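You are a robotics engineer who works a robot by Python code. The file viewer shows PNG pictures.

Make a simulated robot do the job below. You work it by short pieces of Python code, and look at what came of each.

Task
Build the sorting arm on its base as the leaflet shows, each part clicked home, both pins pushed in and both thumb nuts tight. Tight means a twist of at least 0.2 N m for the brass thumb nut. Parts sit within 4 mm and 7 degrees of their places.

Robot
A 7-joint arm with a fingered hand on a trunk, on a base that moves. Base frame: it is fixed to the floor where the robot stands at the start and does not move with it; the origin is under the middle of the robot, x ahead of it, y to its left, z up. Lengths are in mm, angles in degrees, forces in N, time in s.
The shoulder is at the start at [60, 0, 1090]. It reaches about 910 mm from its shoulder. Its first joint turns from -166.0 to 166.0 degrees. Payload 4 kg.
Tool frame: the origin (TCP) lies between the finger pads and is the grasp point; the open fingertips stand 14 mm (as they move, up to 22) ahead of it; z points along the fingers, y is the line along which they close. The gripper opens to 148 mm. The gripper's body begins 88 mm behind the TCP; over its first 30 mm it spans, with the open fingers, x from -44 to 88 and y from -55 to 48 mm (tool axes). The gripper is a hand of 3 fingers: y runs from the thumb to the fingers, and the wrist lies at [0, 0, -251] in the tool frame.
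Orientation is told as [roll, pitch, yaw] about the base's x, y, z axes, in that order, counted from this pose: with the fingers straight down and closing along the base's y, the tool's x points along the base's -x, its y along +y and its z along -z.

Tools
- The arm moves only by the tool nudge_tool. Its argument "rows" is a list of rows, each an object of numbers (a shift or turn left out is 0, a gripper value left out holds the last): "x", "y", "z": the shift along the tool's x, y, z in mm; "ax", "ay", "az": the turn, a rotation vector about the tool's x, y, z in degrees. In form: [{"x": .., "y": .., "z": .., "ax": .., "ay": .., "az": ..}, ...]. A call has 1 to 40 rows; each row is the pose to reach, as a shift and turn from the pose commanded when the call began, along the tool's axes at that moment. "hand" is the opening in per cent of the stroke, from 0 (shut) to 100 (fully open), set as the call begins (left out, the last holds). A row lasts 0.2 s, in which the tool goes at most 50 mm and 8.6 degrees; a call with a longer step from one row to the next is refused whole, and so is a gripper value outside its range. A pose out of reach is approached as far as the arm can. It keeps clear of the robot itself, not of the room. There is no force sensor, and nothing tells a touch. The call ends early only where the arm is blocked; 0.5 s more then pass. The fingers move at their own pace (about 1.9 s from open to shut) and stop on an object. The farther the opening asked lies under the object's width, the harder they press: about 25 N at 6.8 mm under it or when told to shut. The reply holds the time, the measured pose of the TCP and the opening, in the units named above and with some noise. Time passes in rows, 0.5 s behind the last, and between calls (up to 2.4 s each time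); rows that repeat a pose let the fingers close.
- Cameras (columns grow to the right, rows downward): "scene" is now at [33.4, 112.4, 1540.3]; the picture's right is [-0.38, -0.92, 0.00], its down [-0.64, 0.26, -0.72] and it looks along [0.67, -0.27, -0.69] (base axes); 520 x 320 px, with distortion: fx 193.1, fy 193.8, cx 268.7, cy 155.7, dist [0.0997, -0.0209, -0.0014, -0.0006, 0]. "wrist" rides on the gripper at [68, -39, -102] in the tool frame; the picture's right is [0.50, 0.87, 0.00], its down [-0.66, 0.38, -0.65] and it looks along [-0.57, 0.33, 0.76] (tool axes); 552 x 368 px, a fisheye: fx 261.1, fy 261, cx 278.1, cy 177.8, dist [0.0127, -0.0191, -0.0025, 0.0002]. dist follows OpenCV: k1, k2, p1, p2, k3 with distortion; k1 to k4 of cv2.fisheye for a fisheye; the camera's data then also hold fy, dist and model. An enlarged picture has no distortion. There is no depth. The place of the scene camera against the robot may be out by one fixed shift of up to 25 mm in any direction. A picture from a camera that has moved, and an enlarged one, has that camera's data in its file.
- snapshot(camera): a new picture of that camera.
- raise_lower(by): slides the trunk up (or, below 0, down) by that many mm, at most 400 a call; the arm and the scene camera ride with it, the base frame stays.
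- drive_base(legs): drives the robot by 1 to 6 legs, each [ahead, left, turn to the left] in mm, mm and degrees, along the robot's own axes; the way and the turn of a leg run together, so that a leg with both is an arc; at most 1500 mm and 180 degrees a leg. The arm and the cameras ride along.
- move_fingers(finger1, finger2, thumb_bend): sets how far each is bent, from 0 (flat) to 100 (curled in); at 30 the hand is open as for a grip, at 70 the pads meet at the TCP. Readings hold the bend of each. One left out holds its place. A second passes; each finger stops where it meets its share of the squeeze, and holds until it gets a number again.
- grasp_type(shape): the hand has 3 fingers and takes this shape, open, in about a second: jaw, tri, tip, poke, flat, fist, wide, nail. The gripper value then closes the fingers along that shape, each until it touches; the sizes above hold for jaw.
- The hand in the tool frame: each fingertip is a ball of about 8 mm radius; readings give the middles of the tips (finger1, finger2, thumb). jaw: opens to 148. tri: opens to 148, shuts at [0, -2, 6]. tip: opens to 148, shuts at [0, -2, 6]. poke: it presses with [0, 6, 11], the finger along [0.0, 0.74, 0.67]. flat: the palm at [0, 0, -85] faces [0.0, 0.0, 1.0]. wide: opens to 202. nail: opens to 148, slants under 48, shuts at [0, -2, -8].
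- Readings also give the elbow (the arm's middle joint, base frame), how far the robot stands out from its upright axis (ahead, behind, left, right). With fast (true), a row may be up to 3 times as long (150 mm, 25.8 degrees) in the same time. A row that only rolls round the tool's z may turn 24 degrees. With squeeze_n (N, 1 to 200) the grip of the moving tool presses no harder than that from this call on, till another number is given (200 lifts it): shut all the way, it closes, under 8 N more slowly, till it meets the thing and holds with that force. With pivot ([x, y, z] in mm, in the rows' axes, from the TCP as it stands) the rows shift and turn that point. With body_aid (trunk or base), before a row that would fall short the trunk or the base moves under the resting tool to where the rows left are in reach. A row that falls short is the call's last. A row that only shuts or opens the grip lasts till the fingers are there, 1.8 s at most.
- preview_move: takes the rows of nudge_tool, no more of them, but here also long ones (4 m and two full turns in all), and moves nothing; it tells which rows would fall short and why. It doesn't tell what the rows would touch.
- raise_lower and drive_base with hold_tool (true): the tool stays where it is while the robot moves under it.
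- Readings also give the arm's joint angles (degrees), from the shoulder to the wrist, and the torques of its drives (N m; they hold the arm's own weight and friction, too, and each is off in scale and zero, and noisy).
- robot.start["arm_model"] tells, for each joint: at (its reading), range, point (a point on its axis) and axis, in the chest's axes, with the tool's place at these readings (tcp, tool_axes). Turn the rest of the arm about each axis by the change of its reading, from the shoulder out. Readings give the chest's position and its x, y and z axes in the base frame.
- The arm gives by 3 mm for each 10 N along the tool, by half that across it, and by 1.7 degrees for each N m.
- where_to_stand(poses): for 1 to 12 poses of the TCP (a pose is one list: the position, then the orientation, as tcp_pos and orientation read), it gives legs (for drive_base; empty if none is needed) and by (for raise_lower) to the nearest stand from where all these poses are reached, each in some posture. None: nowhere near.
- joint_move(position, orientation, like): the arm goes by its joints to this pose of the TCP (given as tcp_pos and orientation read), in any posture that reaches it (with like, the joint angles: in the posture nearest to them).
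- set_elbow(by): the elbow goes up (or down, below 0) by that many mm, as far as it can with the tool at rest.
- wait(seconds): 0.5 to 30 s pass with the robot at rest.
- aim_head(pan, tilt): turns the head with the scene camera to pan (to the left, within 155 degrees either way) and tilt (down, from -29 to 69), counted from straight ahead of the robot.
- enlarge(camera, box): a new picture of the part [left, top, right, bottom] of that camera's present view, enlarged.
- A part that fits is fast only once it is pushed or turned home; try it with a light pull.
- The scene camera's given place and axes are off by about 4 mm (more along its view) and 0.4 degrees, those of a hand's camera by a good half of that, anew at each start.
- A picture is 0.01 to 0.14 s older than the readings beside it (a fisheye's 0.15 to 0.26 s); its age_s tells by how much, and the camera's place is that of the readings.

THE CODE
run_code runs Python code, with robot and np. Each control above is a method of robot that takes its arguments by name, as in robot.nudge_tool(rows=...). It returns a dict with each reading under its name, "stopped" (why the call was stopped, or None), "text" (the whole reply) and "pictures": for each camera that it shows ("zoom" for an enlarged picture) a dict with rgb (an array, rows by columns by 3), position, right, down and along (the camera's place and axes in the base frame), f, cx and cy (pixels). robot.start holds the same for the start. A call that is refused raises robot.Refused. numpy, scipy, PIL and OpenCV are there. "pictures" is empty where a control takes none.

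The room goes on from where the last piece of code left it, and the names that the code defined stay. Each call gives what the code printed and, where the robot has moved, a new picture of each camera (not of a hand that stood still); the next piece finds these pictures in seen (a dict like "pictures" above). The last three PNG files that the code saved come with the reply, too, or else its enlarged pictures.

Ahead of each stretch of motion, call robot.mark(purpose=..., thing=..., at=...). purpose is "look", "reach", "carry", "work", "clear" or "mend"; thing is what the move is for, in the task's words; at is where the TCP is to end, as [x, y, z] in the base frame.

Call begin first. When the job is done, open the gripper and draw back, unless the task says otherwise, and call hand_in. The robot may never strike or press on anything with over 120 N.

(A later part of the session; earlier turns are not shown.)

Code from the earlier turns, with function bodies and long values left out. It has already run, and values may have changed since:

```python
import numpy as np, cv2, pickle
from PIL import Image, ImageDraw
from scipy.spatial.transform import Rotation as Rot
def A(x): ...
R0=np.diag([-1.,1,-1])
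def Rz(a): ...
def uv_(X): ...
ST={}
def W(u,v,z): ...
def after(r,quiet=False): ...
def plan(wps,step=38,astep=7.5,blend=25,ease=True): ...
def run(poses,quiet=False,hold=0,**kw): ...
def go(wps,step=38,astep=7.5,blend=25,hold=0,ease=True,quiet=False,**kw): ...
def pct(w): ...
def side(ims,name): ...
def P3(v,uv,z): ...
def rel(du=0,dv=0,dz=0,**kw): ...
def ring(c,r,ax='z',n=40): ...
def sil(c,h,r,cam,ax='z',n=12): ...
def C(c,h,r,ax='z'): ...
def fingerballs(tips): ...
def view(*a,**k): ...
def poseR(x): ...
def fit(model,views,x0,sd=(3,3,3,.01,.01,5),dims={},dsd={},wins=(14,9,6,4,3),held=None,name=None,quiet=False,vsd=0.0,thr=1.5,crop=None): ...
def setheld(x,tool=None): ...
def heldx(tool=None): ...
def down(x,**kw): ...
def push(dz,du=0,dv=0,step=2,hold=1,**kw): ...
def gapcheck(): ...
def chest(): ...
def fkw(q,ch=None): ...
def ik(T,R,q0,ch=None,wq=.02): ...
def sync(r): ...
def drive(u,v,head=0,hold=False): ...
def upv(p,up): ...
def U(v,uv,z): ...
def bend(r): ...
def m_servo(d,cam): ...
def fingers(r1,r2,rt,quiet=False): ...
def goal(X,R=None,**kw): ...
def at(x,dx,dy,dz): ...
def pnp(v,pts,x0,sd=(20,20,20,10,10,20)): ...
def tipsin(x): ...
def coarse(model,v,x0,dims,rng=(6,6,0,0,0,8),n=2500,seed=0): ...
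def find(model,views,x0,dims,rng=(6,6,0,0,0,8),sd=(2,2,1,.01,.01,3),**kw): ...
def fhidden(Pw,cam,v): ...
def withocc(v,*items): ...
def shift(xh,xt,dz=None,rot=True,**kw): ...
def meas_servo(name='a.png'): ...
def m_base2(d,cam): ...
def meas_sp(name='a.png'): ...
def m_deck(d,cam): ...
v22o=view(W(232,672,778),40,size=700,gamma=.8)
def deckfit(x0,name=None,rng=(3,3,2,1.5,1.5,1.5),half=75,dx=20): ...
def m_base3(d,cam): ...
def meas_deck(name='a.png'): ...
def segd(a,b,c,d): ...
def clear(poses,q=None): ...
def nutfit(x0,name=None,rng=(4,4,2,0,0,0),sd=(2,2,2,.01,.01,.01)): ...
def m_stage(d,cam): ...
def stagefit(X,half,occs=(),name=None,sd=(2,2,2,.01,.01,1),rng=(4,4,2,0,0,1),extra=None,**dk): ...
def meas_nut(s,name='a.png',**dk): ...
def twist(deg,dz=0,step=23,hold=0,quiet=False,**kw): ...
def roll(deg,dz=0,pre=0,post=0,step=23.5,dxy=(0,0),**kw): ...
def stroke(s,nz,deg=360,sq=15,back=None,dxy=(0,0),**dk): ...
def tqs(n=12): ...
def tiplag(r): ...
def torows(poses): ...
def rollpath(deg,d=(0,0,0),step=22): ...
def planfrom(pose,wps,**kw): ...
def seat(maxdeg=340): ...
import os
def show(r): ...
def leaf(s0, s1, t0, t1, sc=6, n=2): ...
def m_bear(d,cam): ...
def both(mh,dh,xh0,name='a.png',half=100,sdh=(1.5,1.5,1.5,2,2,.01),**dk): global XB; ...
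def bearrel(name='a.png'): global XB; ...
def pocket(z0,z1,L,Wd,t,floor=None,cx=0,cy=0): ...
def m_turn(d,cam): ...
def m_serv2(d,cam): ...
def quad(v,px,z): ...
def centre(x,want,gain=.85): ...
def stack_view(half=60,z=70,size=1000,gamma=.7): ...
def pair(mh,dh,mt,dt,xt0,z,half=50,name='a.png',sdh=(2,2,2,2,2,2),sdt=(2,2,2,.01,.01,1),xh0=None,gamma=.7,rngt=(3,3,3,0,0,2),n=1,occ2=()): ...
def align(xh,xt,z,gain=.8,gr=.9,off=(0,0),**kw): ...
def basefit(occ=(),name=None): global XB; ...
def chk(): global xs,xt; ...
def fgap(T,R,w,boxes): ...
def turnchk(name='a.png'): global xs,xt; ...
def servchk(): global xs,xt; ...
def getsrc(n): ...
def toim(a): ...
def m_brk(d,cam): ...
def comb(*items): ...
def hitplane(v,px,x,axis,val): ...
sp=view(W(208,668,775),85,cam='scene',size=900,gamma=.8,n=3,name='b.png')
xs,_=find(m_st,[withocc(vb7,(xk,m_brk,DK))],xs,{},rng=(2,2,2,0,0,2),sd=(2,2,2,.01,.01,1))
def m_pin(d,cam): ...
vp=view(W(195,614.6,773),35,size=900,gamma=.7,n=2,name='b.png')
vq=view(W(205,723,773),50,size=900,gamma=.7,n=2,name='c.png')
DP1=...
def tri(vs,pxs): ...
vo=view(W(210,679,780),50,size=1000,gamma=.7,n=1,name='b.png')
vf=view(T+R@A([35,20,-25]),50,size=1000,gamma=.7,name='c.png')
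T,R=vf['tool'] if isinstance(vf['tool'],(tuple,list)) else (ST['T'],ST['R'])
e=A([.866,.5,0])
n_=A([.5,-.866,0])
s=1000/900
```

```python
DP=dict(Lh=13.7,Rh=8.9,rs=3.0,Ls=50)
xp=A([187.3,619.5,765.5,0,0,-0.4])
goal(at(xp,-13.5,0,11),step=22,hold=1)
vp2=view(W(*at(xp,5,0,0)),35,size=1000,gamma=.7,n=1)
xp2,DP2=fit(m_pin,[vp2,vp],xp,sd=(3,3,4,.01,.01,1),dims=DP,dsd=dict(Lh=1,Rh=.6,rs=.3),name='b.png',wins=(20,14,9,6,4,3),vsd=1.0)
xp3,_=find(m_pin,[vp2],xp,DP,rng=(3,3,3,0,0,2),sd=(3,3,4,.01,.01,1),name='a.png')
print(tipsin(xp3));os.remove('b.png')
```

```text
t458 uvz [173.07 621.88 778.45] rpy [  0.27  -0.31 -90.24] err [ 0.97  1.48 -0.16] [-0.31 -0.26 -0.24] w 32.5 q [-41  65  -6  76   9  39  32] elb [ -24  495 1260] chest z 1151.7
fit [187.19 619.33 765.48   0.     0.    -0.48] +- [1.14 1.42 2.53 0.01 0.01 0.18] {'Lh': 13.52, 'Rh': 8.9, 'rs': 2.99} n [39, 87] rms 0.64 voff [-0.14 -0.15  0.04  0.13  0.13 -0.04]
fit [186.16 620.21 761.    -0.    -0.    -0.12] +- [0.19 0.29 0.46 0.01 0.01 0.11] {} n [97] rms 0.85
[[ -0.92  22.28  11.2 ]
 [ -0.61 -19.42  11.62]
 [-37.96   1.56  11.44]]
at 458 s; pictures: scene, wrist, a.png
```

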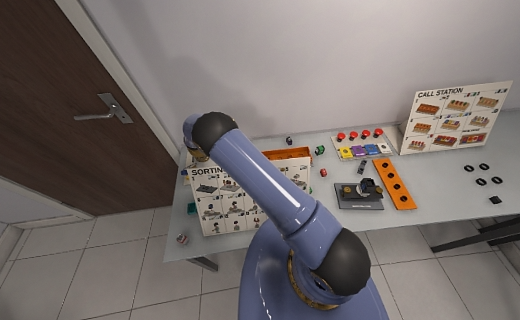

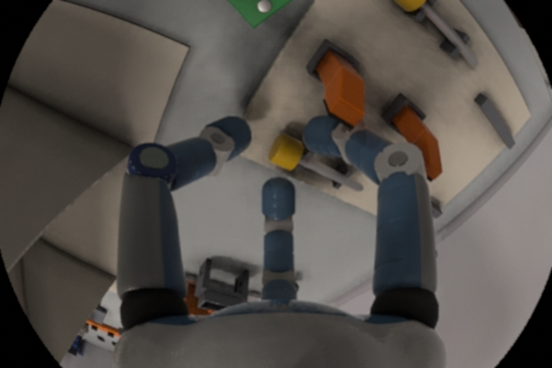

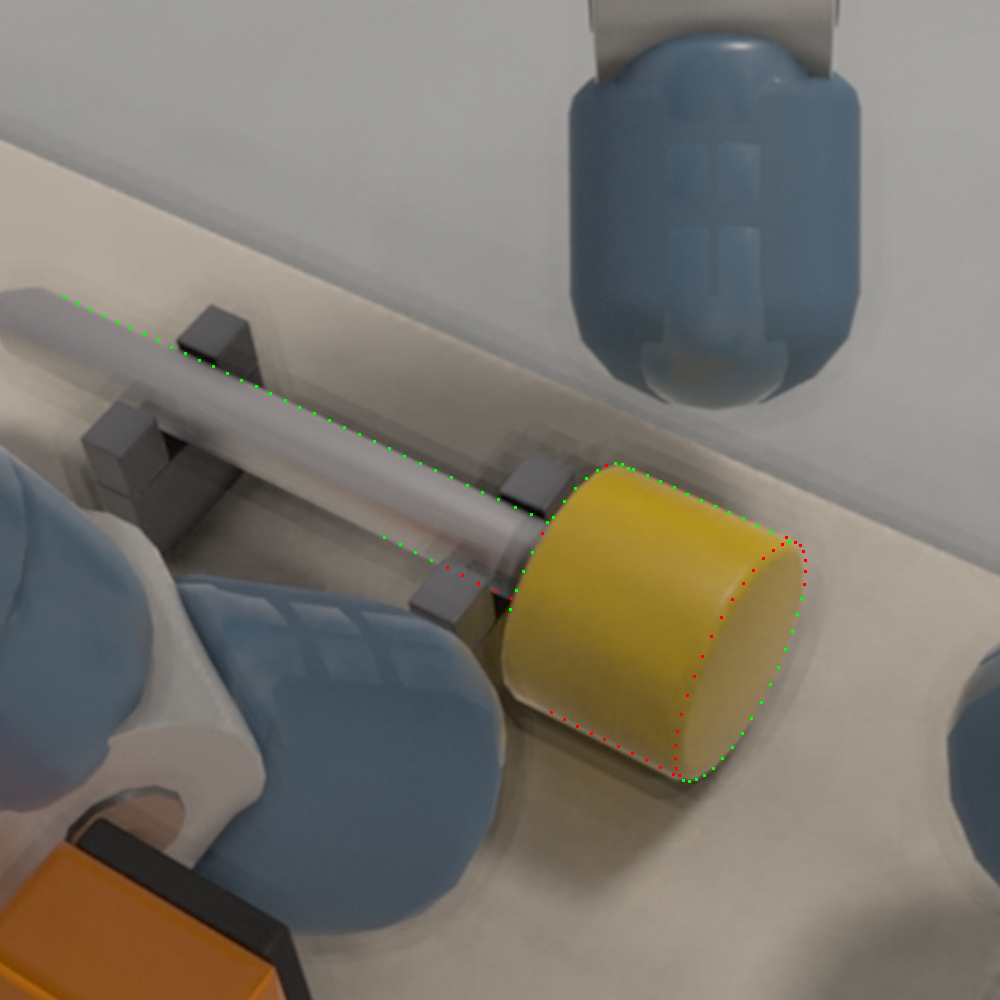

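```python
print(getsrc('fit'));print(getsrc('coarse'))
for z0 in (763,765,767):
    x0=xp3+(A(uv_(vp2['position'])).tolist()+[0,0,0]-np.r_[xp3[:3],0,0,0])*((z0-xp3[2])/(vp2['position'][2]-xp3[2]))
    xp4,_=fit(m_pin,[vp2],x0,sd=(3,3,4,.01,.01,1),dims=DP,wins=(9,6,4,3),name='a.png')
```

```text
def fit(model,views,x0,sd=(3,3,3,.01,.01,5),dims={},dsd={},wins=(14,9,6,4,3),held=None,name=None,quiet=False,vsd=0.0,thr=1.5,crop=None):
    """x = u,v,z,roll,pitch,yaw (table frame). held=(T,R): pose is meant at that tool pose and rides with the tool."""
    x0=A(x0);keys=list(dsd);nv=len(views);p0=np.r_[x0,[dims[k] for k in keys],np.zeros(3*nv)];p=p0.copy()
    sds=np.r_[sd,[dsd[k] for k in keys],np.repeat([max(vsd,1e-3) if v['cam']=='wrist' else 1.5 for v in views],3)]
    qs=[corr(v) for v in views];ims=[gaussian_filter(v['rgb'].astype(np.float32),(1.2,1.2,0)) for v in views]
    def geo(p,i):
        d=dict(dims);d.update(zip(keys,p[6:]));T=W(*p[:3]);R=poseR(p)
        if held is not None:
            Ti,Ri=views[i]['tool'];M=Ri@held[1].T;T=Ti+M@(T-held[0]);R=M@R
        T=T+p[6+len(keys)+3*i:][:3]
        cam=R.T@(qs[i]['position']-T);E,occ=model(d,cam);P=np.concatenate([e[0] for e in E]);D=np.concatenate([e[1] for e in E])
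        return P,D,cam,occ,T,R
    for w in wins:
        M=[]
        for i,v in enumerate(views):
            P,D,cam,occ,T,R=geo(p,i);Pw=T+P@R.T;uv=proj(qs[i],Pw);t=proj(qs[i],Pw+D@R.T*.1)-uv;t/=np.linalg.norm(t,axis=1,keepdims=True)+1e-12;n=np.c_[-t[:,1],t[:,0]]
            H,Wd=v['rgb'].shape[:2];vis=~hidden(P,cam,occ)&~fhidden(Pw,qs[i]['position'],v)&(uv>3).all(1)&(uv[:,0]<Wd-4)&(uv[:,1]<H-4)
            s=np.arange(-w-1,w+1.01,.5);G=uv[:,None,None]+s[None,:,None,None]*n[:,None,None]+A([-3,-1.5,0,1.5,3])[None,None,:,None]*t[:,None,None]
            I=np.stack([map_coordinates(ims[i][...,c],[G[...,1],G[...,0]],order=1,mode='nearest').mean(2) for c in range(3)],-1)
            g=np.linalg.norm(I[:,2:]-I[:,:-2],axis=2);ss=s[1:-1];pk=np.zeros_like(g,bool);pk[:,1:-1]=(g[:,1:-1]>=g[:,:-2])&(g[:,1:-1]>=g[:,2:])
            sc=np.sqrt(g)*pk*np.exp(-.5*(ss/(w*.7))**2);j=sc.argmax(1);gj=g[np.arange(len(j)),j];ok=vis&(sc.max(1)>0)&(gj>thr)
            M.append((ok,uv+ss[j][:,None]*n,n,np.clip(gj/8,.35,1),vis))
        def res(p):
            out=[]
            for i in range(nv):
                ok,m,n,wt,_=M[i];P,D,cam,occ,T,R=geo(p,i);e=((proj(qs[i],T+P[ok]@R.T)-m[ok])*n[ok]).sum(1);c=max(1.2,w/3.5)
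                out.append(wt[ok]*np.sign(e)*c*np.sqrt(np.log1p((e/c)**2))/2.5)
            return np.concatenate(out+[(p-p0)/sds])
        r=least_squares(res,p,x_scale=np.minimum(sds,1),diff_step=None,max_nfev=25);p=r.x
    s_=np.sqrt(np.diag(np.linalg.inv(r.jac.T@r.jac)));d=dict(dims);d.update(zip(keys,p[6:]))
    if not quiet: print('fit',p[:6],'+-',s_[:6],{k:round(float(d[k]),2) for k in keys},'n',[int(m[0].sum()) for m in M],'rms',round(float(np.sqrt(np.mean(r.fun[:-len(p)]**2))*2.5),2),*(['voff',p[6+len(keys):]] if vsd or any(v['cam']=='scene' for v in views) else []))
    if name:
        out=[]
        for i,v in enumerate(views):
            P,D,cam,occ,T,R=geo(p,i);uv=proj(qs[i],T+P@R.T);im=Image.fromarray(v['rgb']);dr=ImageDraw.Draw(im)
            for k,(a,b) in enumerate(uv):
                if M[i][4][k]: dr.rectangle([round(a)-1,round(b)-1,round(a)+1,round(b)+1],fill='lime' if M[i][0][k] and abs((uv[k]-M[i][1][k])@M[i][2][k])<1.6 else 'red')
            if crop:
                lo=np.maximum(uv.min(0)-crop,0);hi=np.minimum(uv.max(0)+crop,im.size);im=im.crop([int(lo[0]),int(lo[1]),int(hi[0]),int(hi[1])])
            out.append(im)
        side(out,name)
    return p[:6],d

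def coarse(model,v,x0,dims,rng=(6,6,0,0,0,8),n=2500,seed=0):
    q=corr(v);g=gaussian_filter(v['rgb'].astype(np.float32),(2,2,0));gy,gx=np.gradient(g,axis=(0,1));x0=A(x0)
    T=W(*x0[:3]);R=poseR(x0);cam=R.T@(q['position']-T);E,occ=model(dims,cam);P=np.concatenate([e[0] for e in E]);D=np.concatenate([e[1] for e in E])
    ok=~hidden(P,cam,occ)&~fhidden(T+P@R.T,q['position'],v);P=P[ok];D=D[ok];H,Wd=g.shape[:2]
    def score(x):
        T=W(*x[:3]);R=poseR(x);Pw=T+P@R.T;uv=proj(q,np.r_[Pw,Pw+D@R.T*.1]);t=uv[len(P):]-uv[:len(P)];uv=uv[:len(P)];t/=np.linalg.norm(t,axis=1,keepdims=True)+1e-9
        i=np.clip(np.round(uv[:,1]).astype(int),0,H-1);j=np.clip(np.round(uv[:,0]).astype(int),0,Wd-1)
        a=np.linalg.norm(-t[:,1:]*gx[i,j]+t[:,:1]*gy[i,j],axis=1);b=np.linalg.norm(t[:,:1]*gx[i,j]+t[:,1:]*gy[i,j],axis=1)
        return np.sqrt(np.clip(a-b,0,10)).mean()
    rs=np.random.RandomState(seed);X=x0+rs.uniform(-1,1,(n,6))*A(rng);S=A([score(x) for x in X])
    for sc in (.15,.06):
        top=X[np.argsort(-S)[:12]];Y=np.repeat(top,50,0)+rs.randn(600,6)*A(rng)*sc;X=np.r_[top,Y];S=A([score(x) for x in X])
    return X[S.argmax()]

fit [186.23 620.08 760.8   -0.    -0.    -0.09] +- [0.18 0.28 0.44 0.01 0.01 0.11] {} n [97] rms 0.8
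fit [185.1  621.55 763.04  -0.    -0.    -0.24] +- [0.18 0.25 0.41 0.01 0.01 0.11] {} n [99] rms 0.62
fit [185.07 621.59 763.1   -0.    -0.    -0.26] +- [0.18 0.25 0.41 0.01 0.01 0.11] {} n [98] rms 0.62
at 458 s; pictures: a.png
```

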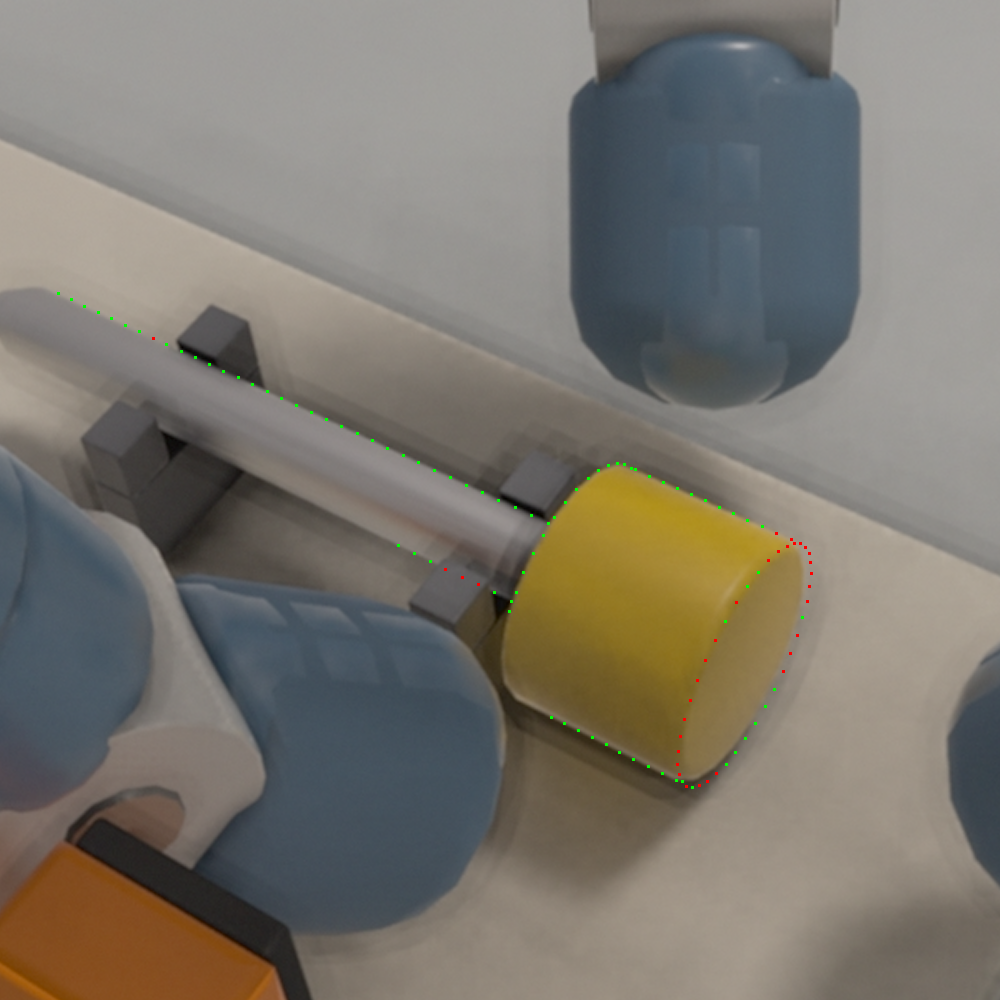

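```python
def m_pin(d,cam):
    Lh,Rh,rs,Ls=d['Lh'],d['Rh'],d['rs'],d['Ls']
    E=ring((-.2,0,0),Rh-.2,'x')+ring((-Lh+.25,0,0),Rh-.3,'x')+sil((-Lh+1,0,0),Lh-2,Rh,cam,'x',n=20)+sil((0,0,0),Ls,rs,cam,'x',n=36)
    return E,[C((-Lh+.3,0,0),Lh-.6,Rh-.35,'x'),C((0,0,0),Ls,rs,'x')]
xp,DP=fit(m_pin,[vp2],xp4,sd=(3,3,.01,.01,.01,1),dims=DP,dsd=dict(Lh=1,Rh=.3,rs=.2),wins=(6,4,3))
d=centre(xp,(-13.2,0,6.4),gain=.9)
rel(*d,step=6,hold=2,squeeze_n=12)
vp3=view(W(*at(xp,5,0,0)),35,size=1000,gamma=.7,n=1)
xp,_=find(m_pin,[vp3],xp,DP,rng=(2,2,2,0,0,1),sd=(3,3,3,.01,.01,1),name='a.png')
print(tipsin(xp),ST['r']['joint torques']);centre(xp,(-13.2,0,6.4))
```

```text
fit [185.4  621.6  763.1   -0.    -0.    -0.26] +- [0.07 0.03 0.01 0.01 0.01 0.13] {'Lh': 13.91, 'Rh': 8.88, 'rs': 3.01} n [114] rms 0.58
tcp in part [-12.33   0.22  15.34]
t459 uvz [174.03 620.84 768.96] rpy [  0.31  -0.04 -90.22] err [ 2.71  0.64 -0.7 ] [-0.04 -0.31 -0.22] w 33.5 q [-41  66  -6  76   9  38  32] elb [ -22  495 1252] chest z 1151.8
fit [187.33 620.73 766.72   0.     0.    -0.18] +- [0.12 0.16 0.23 0.01 0.01 0.08] {} n [148] rms 0.58
[[ -0.86  22.46  -3.8 ]
 [ -0.78 -20.94  -3.67]
 [-38.17  -0.02  -3.79]] [-0.12, -18.74, -0.4, -3.4, -0.04, 0.06, 0.05]
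tcp in part [-13.3    0.07   2.24]
at 459 s; pictures: scene, wrist, a.png
```

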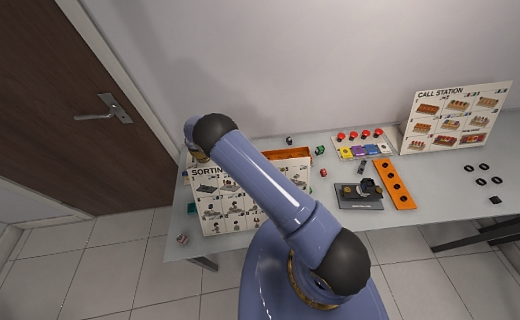

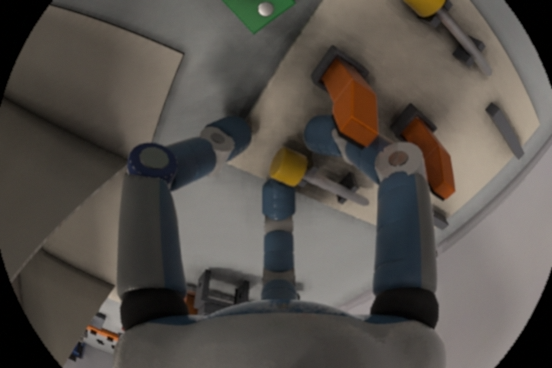

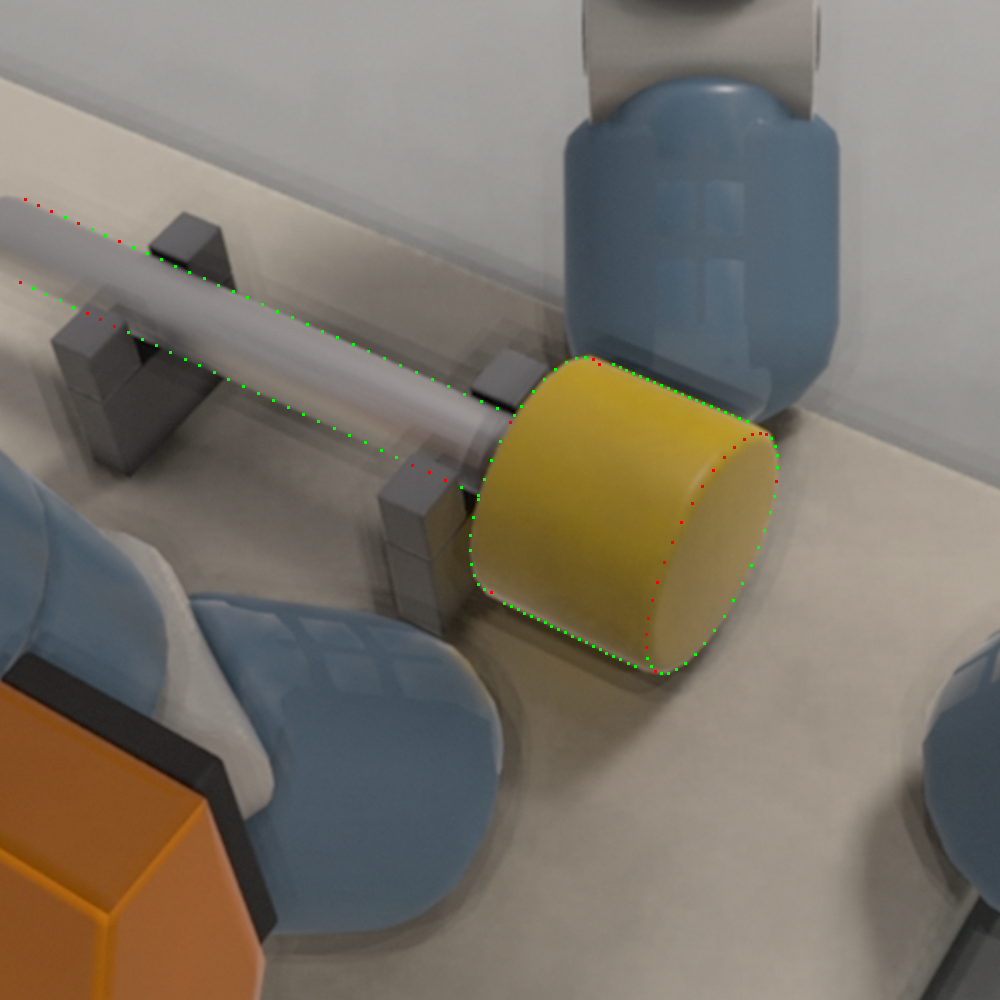

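```python
rel(0,0,3.2,step=6,hold=1)
r=robot.move_fingers(finger1=69,finger2=69,thumb_bend=72.5);after(r)
print(r['fingertips'],r['bend'],r['stopped'])
vp3=view(W(*at(xp,10,0,0)),38,size=1000,gamma=.7,n=1)
xp1,_=find(m_pin,[vp3],xp,DP,rng=(2,2,2,0,2,4),sd=(3,3,3,.01,3,3),name='a.png')
print(tipsin(xp1),ST['r']['joint torques'])
```

```text
t460 uvz [173.14 619.62 773.13] rpy [  0.2   -0.16 -90.29] err [ 1.82 -0.58  0.26] [-0.16 -0.2  -0.29] w 33.6 q [-41  66  -6  76   9  38  32] elb [ -21  497 1253] chest z 1151.7
t461 uvz [174.04 621.47 772.77] rpy [  0.31  -0.13 -90.23] err [ 2.72  1.27 -0.09] [-0.13 -0.31 -0.23] w 4.8 q [-41  66  -6  76   9  38  32] elb [ -23  498 1255] chest z 1151.8
[[14.7, 8.0, 8.9], [-15.1, 8.2, 8.6], [0.5, -4.6, 3.5]] [64.0, 65.0, 72.0] None
fit [187.31 622.63 769.09   0.    -0.61  -0.67] +- [0.31 0.35 0.5  0.01 0.99 0.66] {} n [64] rms 0.42
[[ -5.38  13.43  -5.16]
 [ -4.96 -16.37  -4.79]
 [-17.85  -0.85   0.34]] [-0.17, -19.15, 0.38, -3.04, 0.11, 0.03, -0.04]
at 461 s; pictures: scene, wrist, a.png
```

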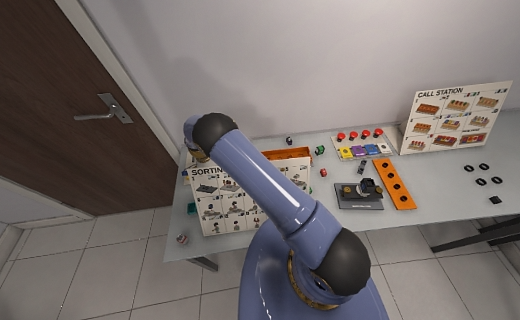

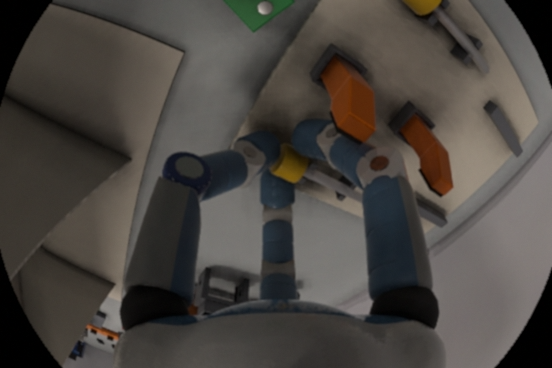

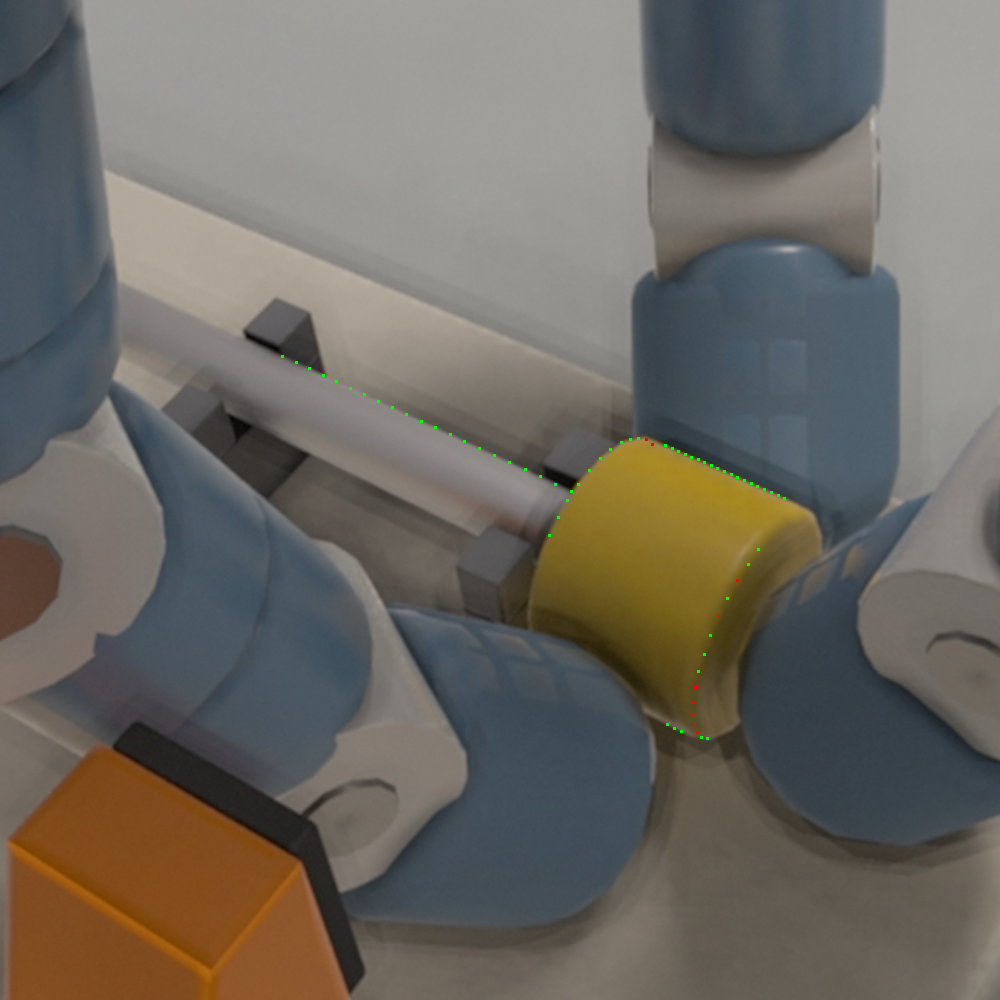

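```python
setheld(xp1)
hole=at(xs,-24.9,0,33.46);print(hole)
robot.mark(purpose='carry',thing='first pin',at=list(W(*at(xs,-50,0,39))))
rel(0,0,50,step=14,hold=1)
vp4=view(W(*at(heldx(),20,0,0)),42,size=1000,gamma=.7,n=1)
xp1,_=find(m_pin,[vp4],heldx(),DP,rng=(2,2,2,0,4,4),sd=(3,3,3,.01,3,3),name='a.png')
print(tipsin(xp1),ST['r']['fingertips']);setheld(xp1)
```

```text
held [ 1.22 13.25  3.75]
[-38.96  -7.74 852.88]
t463 uvz [173.78 622.05 821.68] rpy [  0.23  -0.18 -90.28] err [ 2.46  1.85 -1.19] [-0.18 -0.23 -0.28] w 0.9 q [-41  60  -7  79   8  42  32] elb [ -33  489 1290] chest z 1151.7
fit [186.38 622.62 816.66  -0.05   4.17  -1.28] +- [0.94 1.02 1.5  0.01 1.79 1.76] {} n [12] rms 0.73
[[ -6.66  10.34  -2.77]
 [ -6.14  -9.35  -3.82]
 [-17.71  -1.25  -1.3 ]] [[11.1, 5.9, 7.3], [-8.6, 6.0, 8.4], [-0.3, -5.2, 5.0]]
held [ 0.64 12.58  5.06]
at 463 s; pictures: scene, wrist, a.png
```

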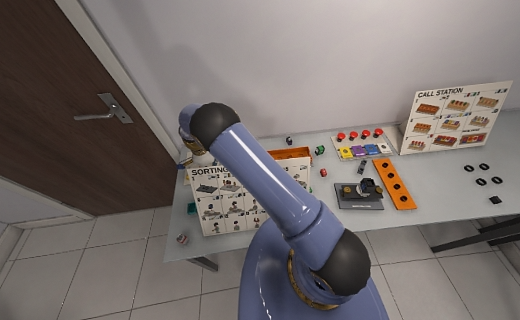

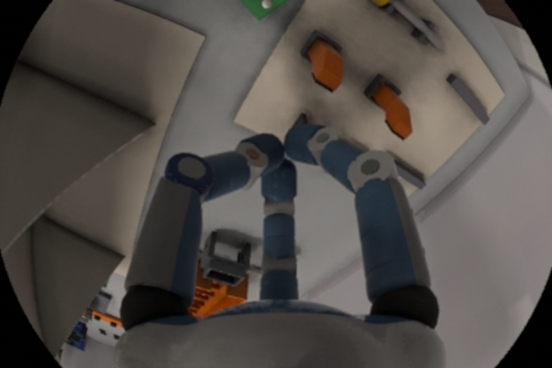

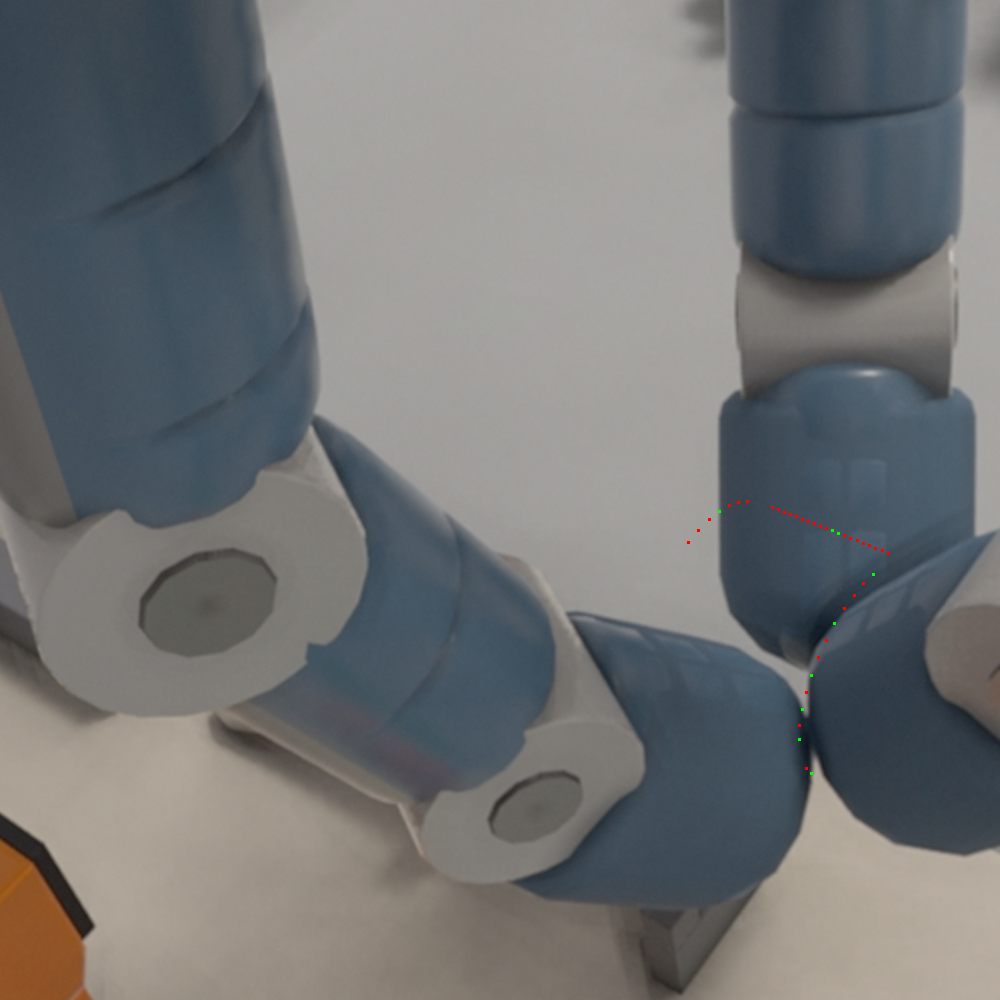

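```python
va=view(W(215,620,760),70,size=900,gamma=.7,name='b.png')
sa=view(W(215,620,760),120,cam='scene',size=900,gamma=.7,n=2,name='c.png')
side([Image.open('b.png'),Image.open('c.png')],'a.png');os.remove('b.png');os.remove('c.png')
Image.fromarray(robot.snapshot(camera='wrist')['pictures']['wrist']['rgb']).resize((1656,1104),Image.LANCZOS).save('b.png')
```

```text
at 463 s; pictures: a.png, b.png
```

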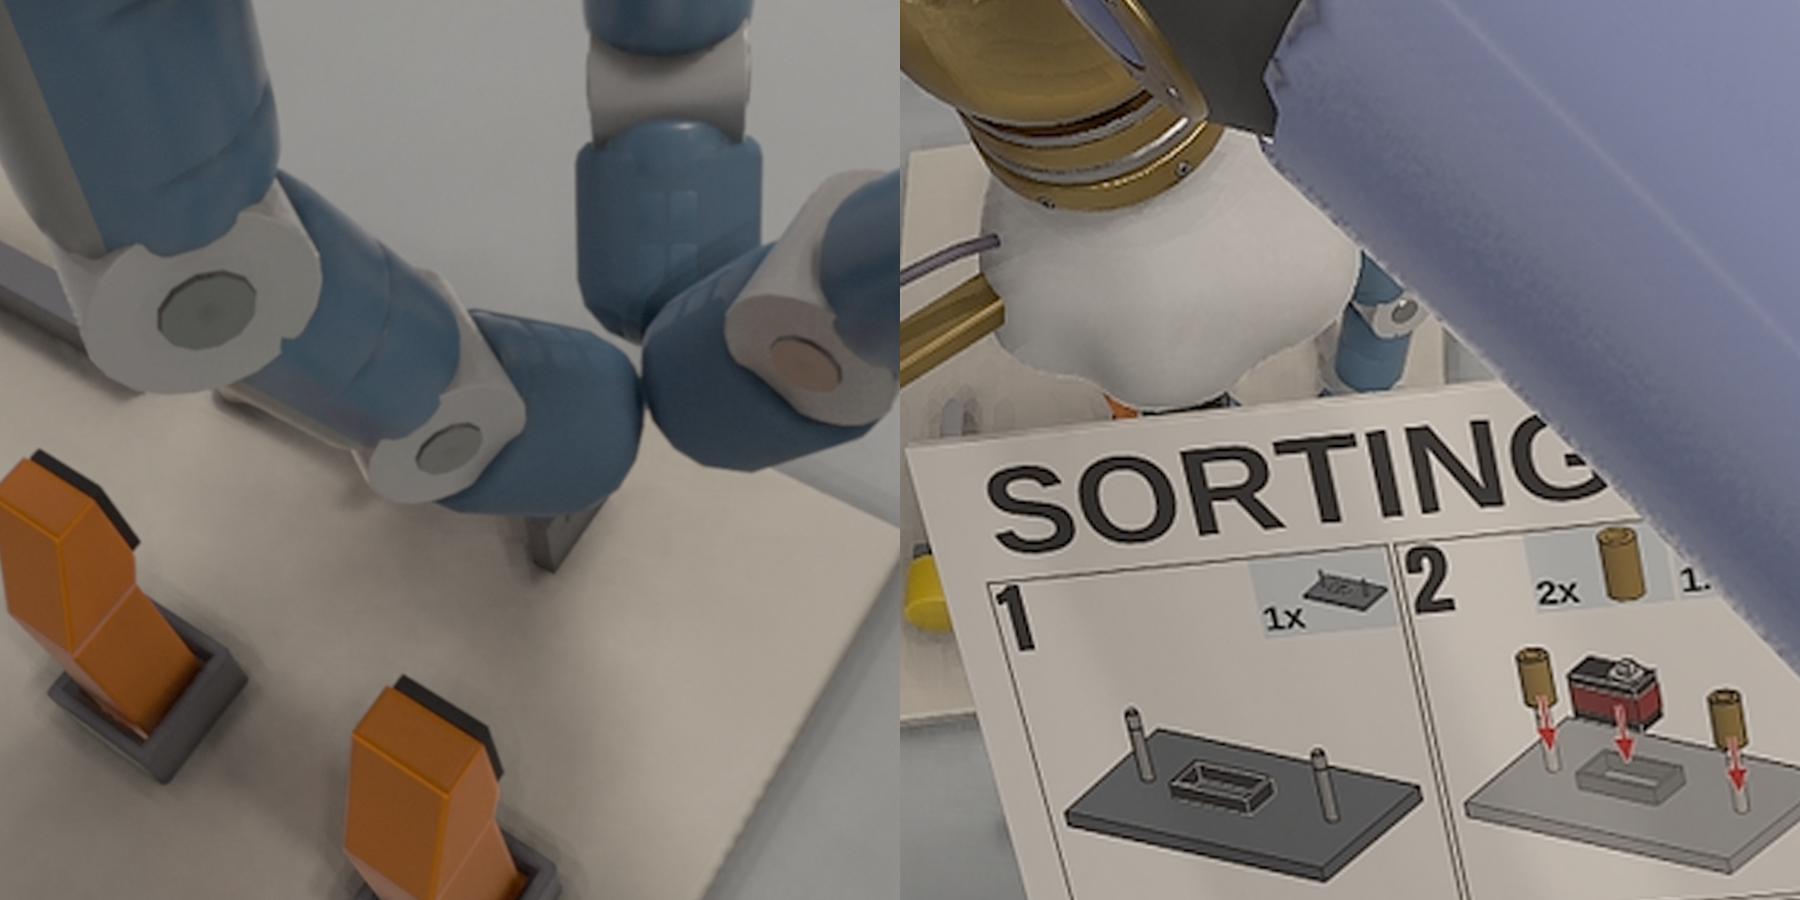

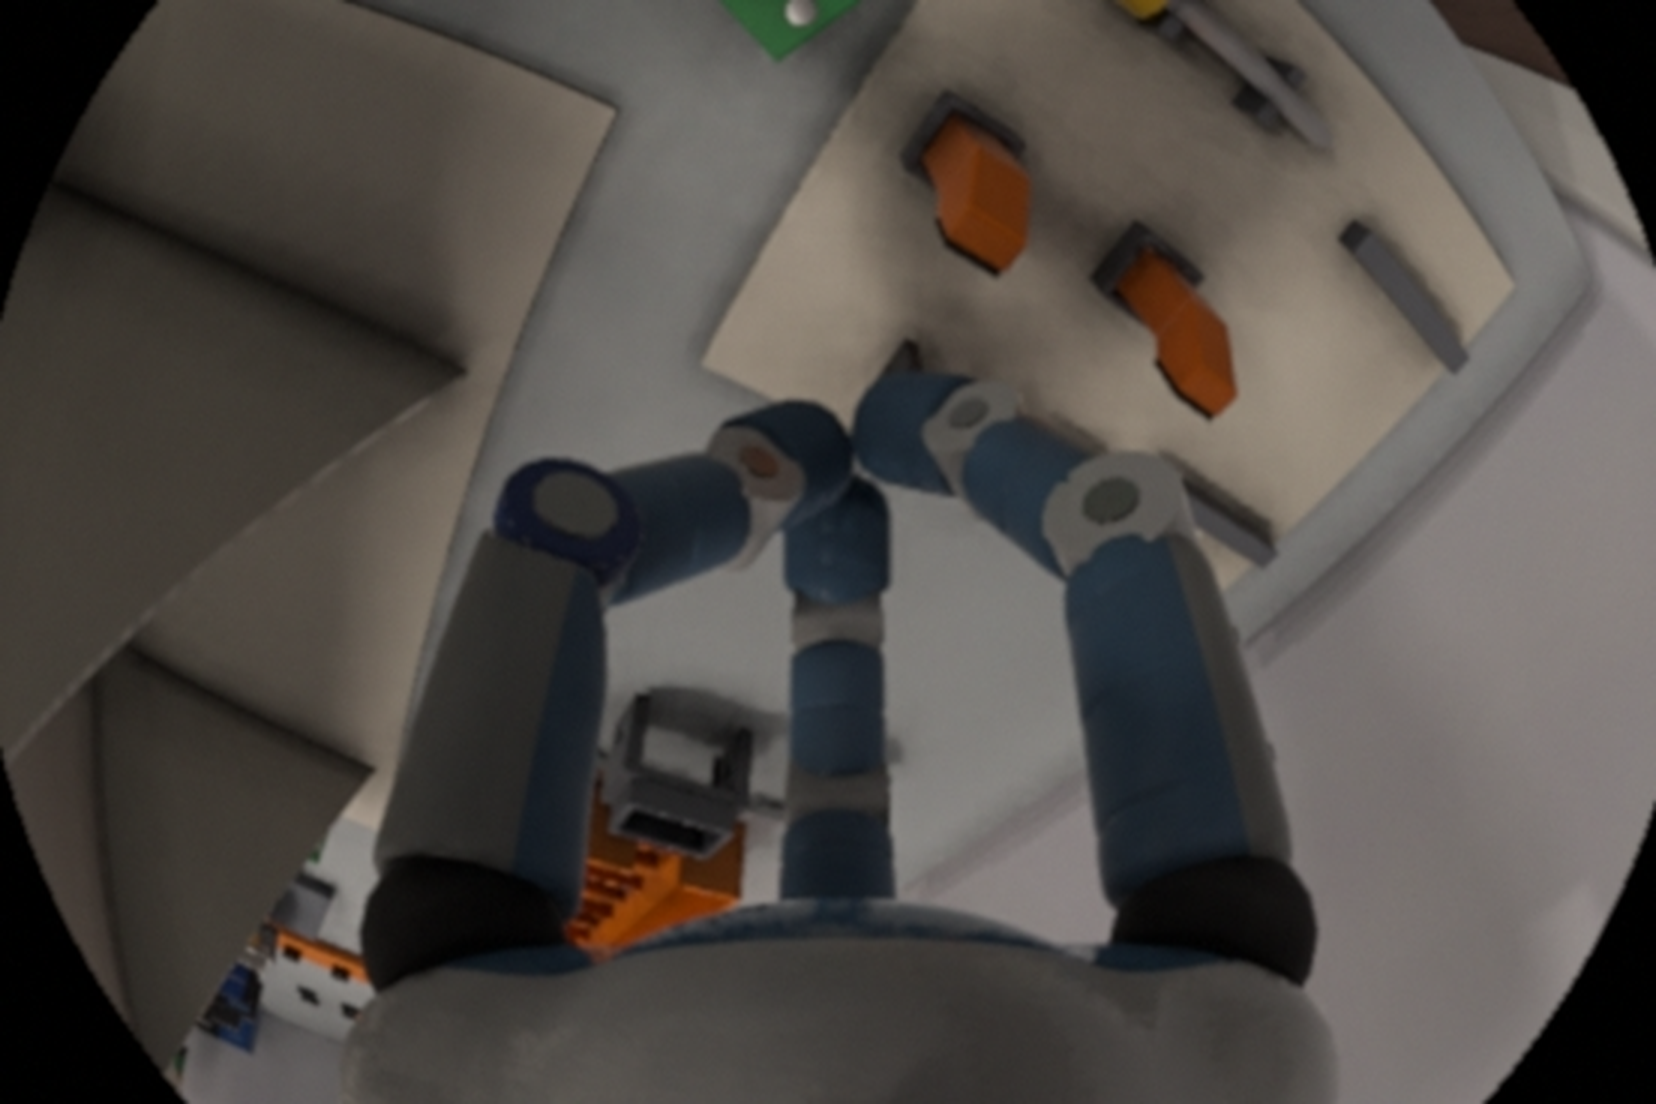

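```python
robot.mark(purpose='mend',thing='first pin',at=list(ST['T']))
run([(ST['cT'],ST['cR'])]*6,hand=pct(70))
va=view(W(225,620,760),55,size=1000,gamma=.7,name='a.png')
```

```text
t465 uvz [173.68 622.15 821.67] rpy [  0.24  -0.18 -90.27] err [ 2.36  1.95 -1.19] [-0.18 -0.24 -0.27] w 69.3 q [-41  60  -7  78   8  42  32] elb [ -33  489 1290] chest z 1151.7
at 465 s; pictures: scene, wrist, a.png
```

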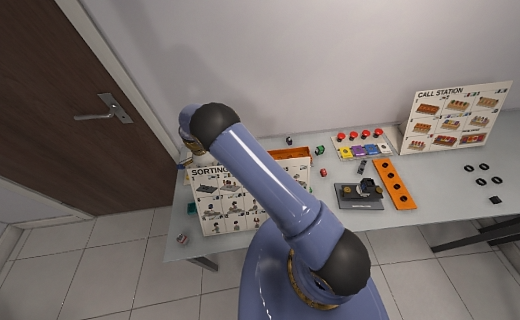

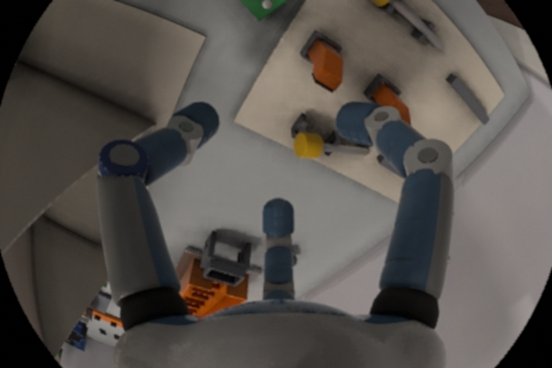

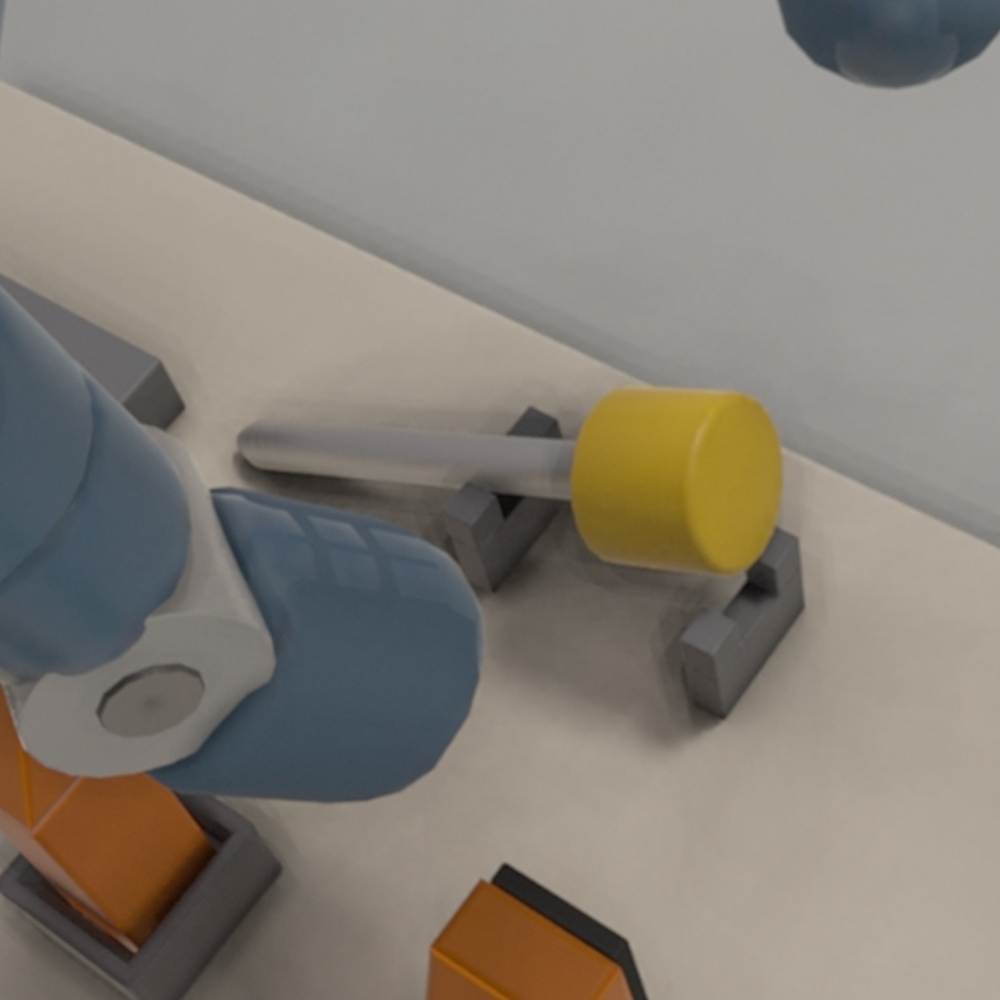

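```python
va=view(W(225,620,762),50,size=1000,gamma=.7,name='a.png')
x0=A([208,617,772,0,15,10.])
xp1,_=find(m_pin,[va],x0,DP,rng=(6,6,4,0,6,8),sd=(4,4,4,.01,5,5),name='a.png',wins=(14,9,6,4,3))
print(getsrc('poseR'))
print('tip',uv_(W(*xp1[:3])+poseR(xp1)@A([55,0,0])))
# cradle posts from the earlier close picture
for px in [(380,497),(425,520),(460,487),(415,455),(472,388),(515,412),(508,350),(52,343),(96,365),(150,250),(187,212),(220,228),(186,268)]:
    pass
print(ST['T'],uv_(ST['T']))
```

```text
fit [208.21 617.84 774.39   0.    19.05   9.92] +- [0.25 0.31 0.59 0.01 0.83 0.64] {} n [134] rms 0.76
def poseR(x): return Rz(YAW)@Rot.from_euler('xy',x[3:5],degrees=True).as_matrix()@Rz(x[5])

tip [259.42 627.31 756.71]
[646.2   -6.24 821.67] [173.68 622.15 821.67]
at 465 s; pictures: a.png
```

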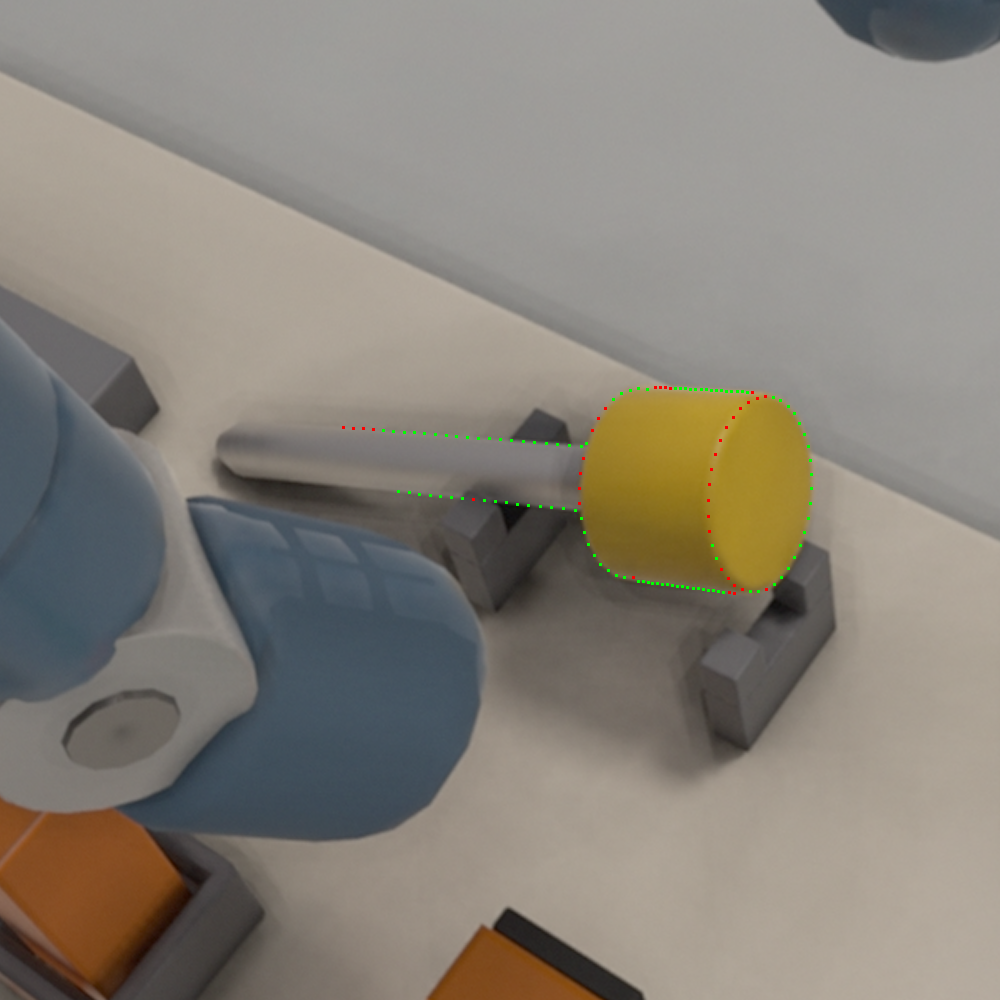

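```python
def fchain(r):
    out=[]
    for a in (30,150,270):
        e=A([np.cos(np.radians(a)),np.sin(np.radians(a)),0]);Z=A([0,0,1.])
        K=[(r,6,8),(r+15.7,-8.7,10),(r+26.6-max(r-24.5,0)*.3,-41,11.5),(40,-88,13)]
        for k0,k1 in zip(K[:-1],K[1:]):
            for s in np.linspace(0,1,8):
                k=A(k0)*(1-s)+A(k1)*s;out.append(np.r_[k[0]*e+k[1]*Z,k[2]])
        out.append(np.r_[r*e+14*Z,1.4])
    return A(out)
def gaps(T,R,r,boxes):
    Bs=fchain(r);P=A([uv_(p) for p in T+Bs[:,:3]@R.T]);out={}
    for n,(lo,hi) in boxes.items():
        d=np.maximum(np.maximum(A(lo)-P,P-A(hi)),0);g=(np.linalg.norm(d,axis=1)-Bs[:,3]).reshape(3,-1).min(1);out[n]=g.round(1).tolist()
    return out
RACK={'O1':((169,665,750),(181,681,807)),'O2':((223,665,750),(235,681,807)),'plate':((150,598,740),(320,750,755.7)),'c1':((189.5,612.5,750),(194,629,769)),'c2':((220,612.5,750),(225,629,769))}
def pintool(x,roll=0,tx=-4.5,tz=5.8):
    M=poseR(A(x))@Rot.from_euler('x',roll,degrees=True).as_matrix()
    return W(*x[:3])+M@A([tx,0,tz]),M@Rz(-90)@R0
for rl in (0,10,15,20,25):
    T,R=pintool(xp1,rl);print(rl,gaps(T,R,22,RACK),'\n   ',gaps(T,R,15.5,RACK))
T,R=pintool(xp1,18);clear(plan([(T-R[:,2]*35,R),(T,R)]));print(uv_(T),uv_(T-R[:,2]*35))
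```

```text
0 {'O1': [31.3, 66.3, 43.8], 'O2': [-6.2, 57.1, 57.1], 'plate': [8.5, 6.4, 18.1], 'c1': [11.6, 18.4, 7.0], 'c2': [5.1, 4.8, 31.0]} 
    {'O1': [32.2, 60.0, 43.1], 'O2': [-0.6, 52.6, 52.7], 'plate': [9.2, 7.7, 16.0], 'c1': [8.0, 13.0, 3.4], 'c2': [4.3, 2.5, 24.6]}
10 {'O1': [33.4, 65.5, 43.8], 'O2': [2.0, 56.9, 57.1], 'plate': [11.8, 3.5, 18.3], 'c1': [13.4, 17.2, 7.0], 'c2': [5.6, 4.6, 31.0]} 
    {'O1': [34.9, 59.4, 43.3], 'O2': [7.8, 52.5, 52.7], 'plate': [11.6, 5.7, 16.2], 'c1': [9.5, 11.9, 3.6], 'c2': [4.7, 2.4, 24.6]}
15 {'O1': [34.3, 64.8, 43.7], 'O2': [5.7, 56.5, 57.1], 'plate': [13.5, 2.1, 18.4], 'c1': [14.3, 16.5, 7.0], 'c2': [6.0, 4.4, 31.0]} 
    {'O1': [36.1, 59.0, 43.3], 'O2': [11.5, 52.3, 52.6], 'plate': [12.9, 4.9, 16.3], 'c1': [10.3, 11.4, 3.6], 'c2': [5.0, 2.4, 24.6]}
20 {'O1': [35.0, 64.1, 43.7], 'O2': [9.2, 56.1, 57.1], 'plate': [15.2, 0.9, 18.7], 'c1': [15.3, 15.7, 7.0], 'c2': [6.4, 4.2, 31.0]} 
    {'O1': [37.1, 58.5, 43.3], 'O2': [15.0, 52.0, 52.6], 'plate': [14.2, 4.1, 16.6], 'c1': [11.1, 10.9, 3.6], 'c2': [5.3, 2.5, 24.6]}
25 {'O1': [35.9, 63.3, 43.7], 'O2': [11.6, 55.6, 57.0], 'plate': [16.9, -0.2, 19.0], 'c1': [16.2, 14.9, 7.0], 'c2': [6.9, 3.9, 31.0]} 
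    {'O1': [37.8, 57.9, 43.2], 'O2': [17.2, 51.7, 52.6], 'plate': [15.5, 3.4, 16.9], 'c1': [11.9, 10.3, 3.6], 'c2': [5.7, 2.6, 24.6]}
gaps {'fore': 74, 'upper': 97, 'hand': 72, 'fing': 90, 'cam': 73} q end [-20.  81.  10.  46.  17.  67.   7.]
[206.11 615.3  780.95] [218.73 604.64 811.8 ]
at 465 s; pictures: none, as the robot has not moved
```

```python
T,R=pintool(xp1,16)
robot.mark(purpose='mend',thing='first pin',at=list(T))
off=ST['cT']-ST['T']
go([(T-R[:,2]*40+off*.5,R),(T-R[:,2]*14+off*.5,R)],step=20,astep=5,blend=8,hold=3,hand=pct(30),squeeze_n=30)
va=view(W(*xp1[:3])+poseR(xp1)@A([10,0,0]),38,size=1000,gamma=.7)
xp2,_=find(m_pin,[va],xp1,DP,rng=(3,3,3,0,3,3),sd=(4,4,4,.01,3,3),name='a.png')
T2,R2=pintool(xp2,16);print((T2-ST['T'])@ST['R'],Rot.from_matrix(ST['R'].T@R2).as_rotvec(degrees=True))
```

```text
t468 uvz [211.63 610.8  794.42] rpy [-19.8   18.37 -86.12] err [1.7  0.09 0.31] [ 0.04  0.01 -0.14] w 30.6 q [-20  80   9  45  16  69   8] elb [  44  410 1176] chest z 1151.7
fit [208.05 617.16 775.35   0.    17.97  10.36] +- [0.05 0.09 0.46 0.01 0.36 0.15] {} n [115] rms 0.64
[ 0.2  -0.72 14.31] [-0.86 -0.27 -0.83]
at 468 s; pictures: scene, wrist, a.png
```

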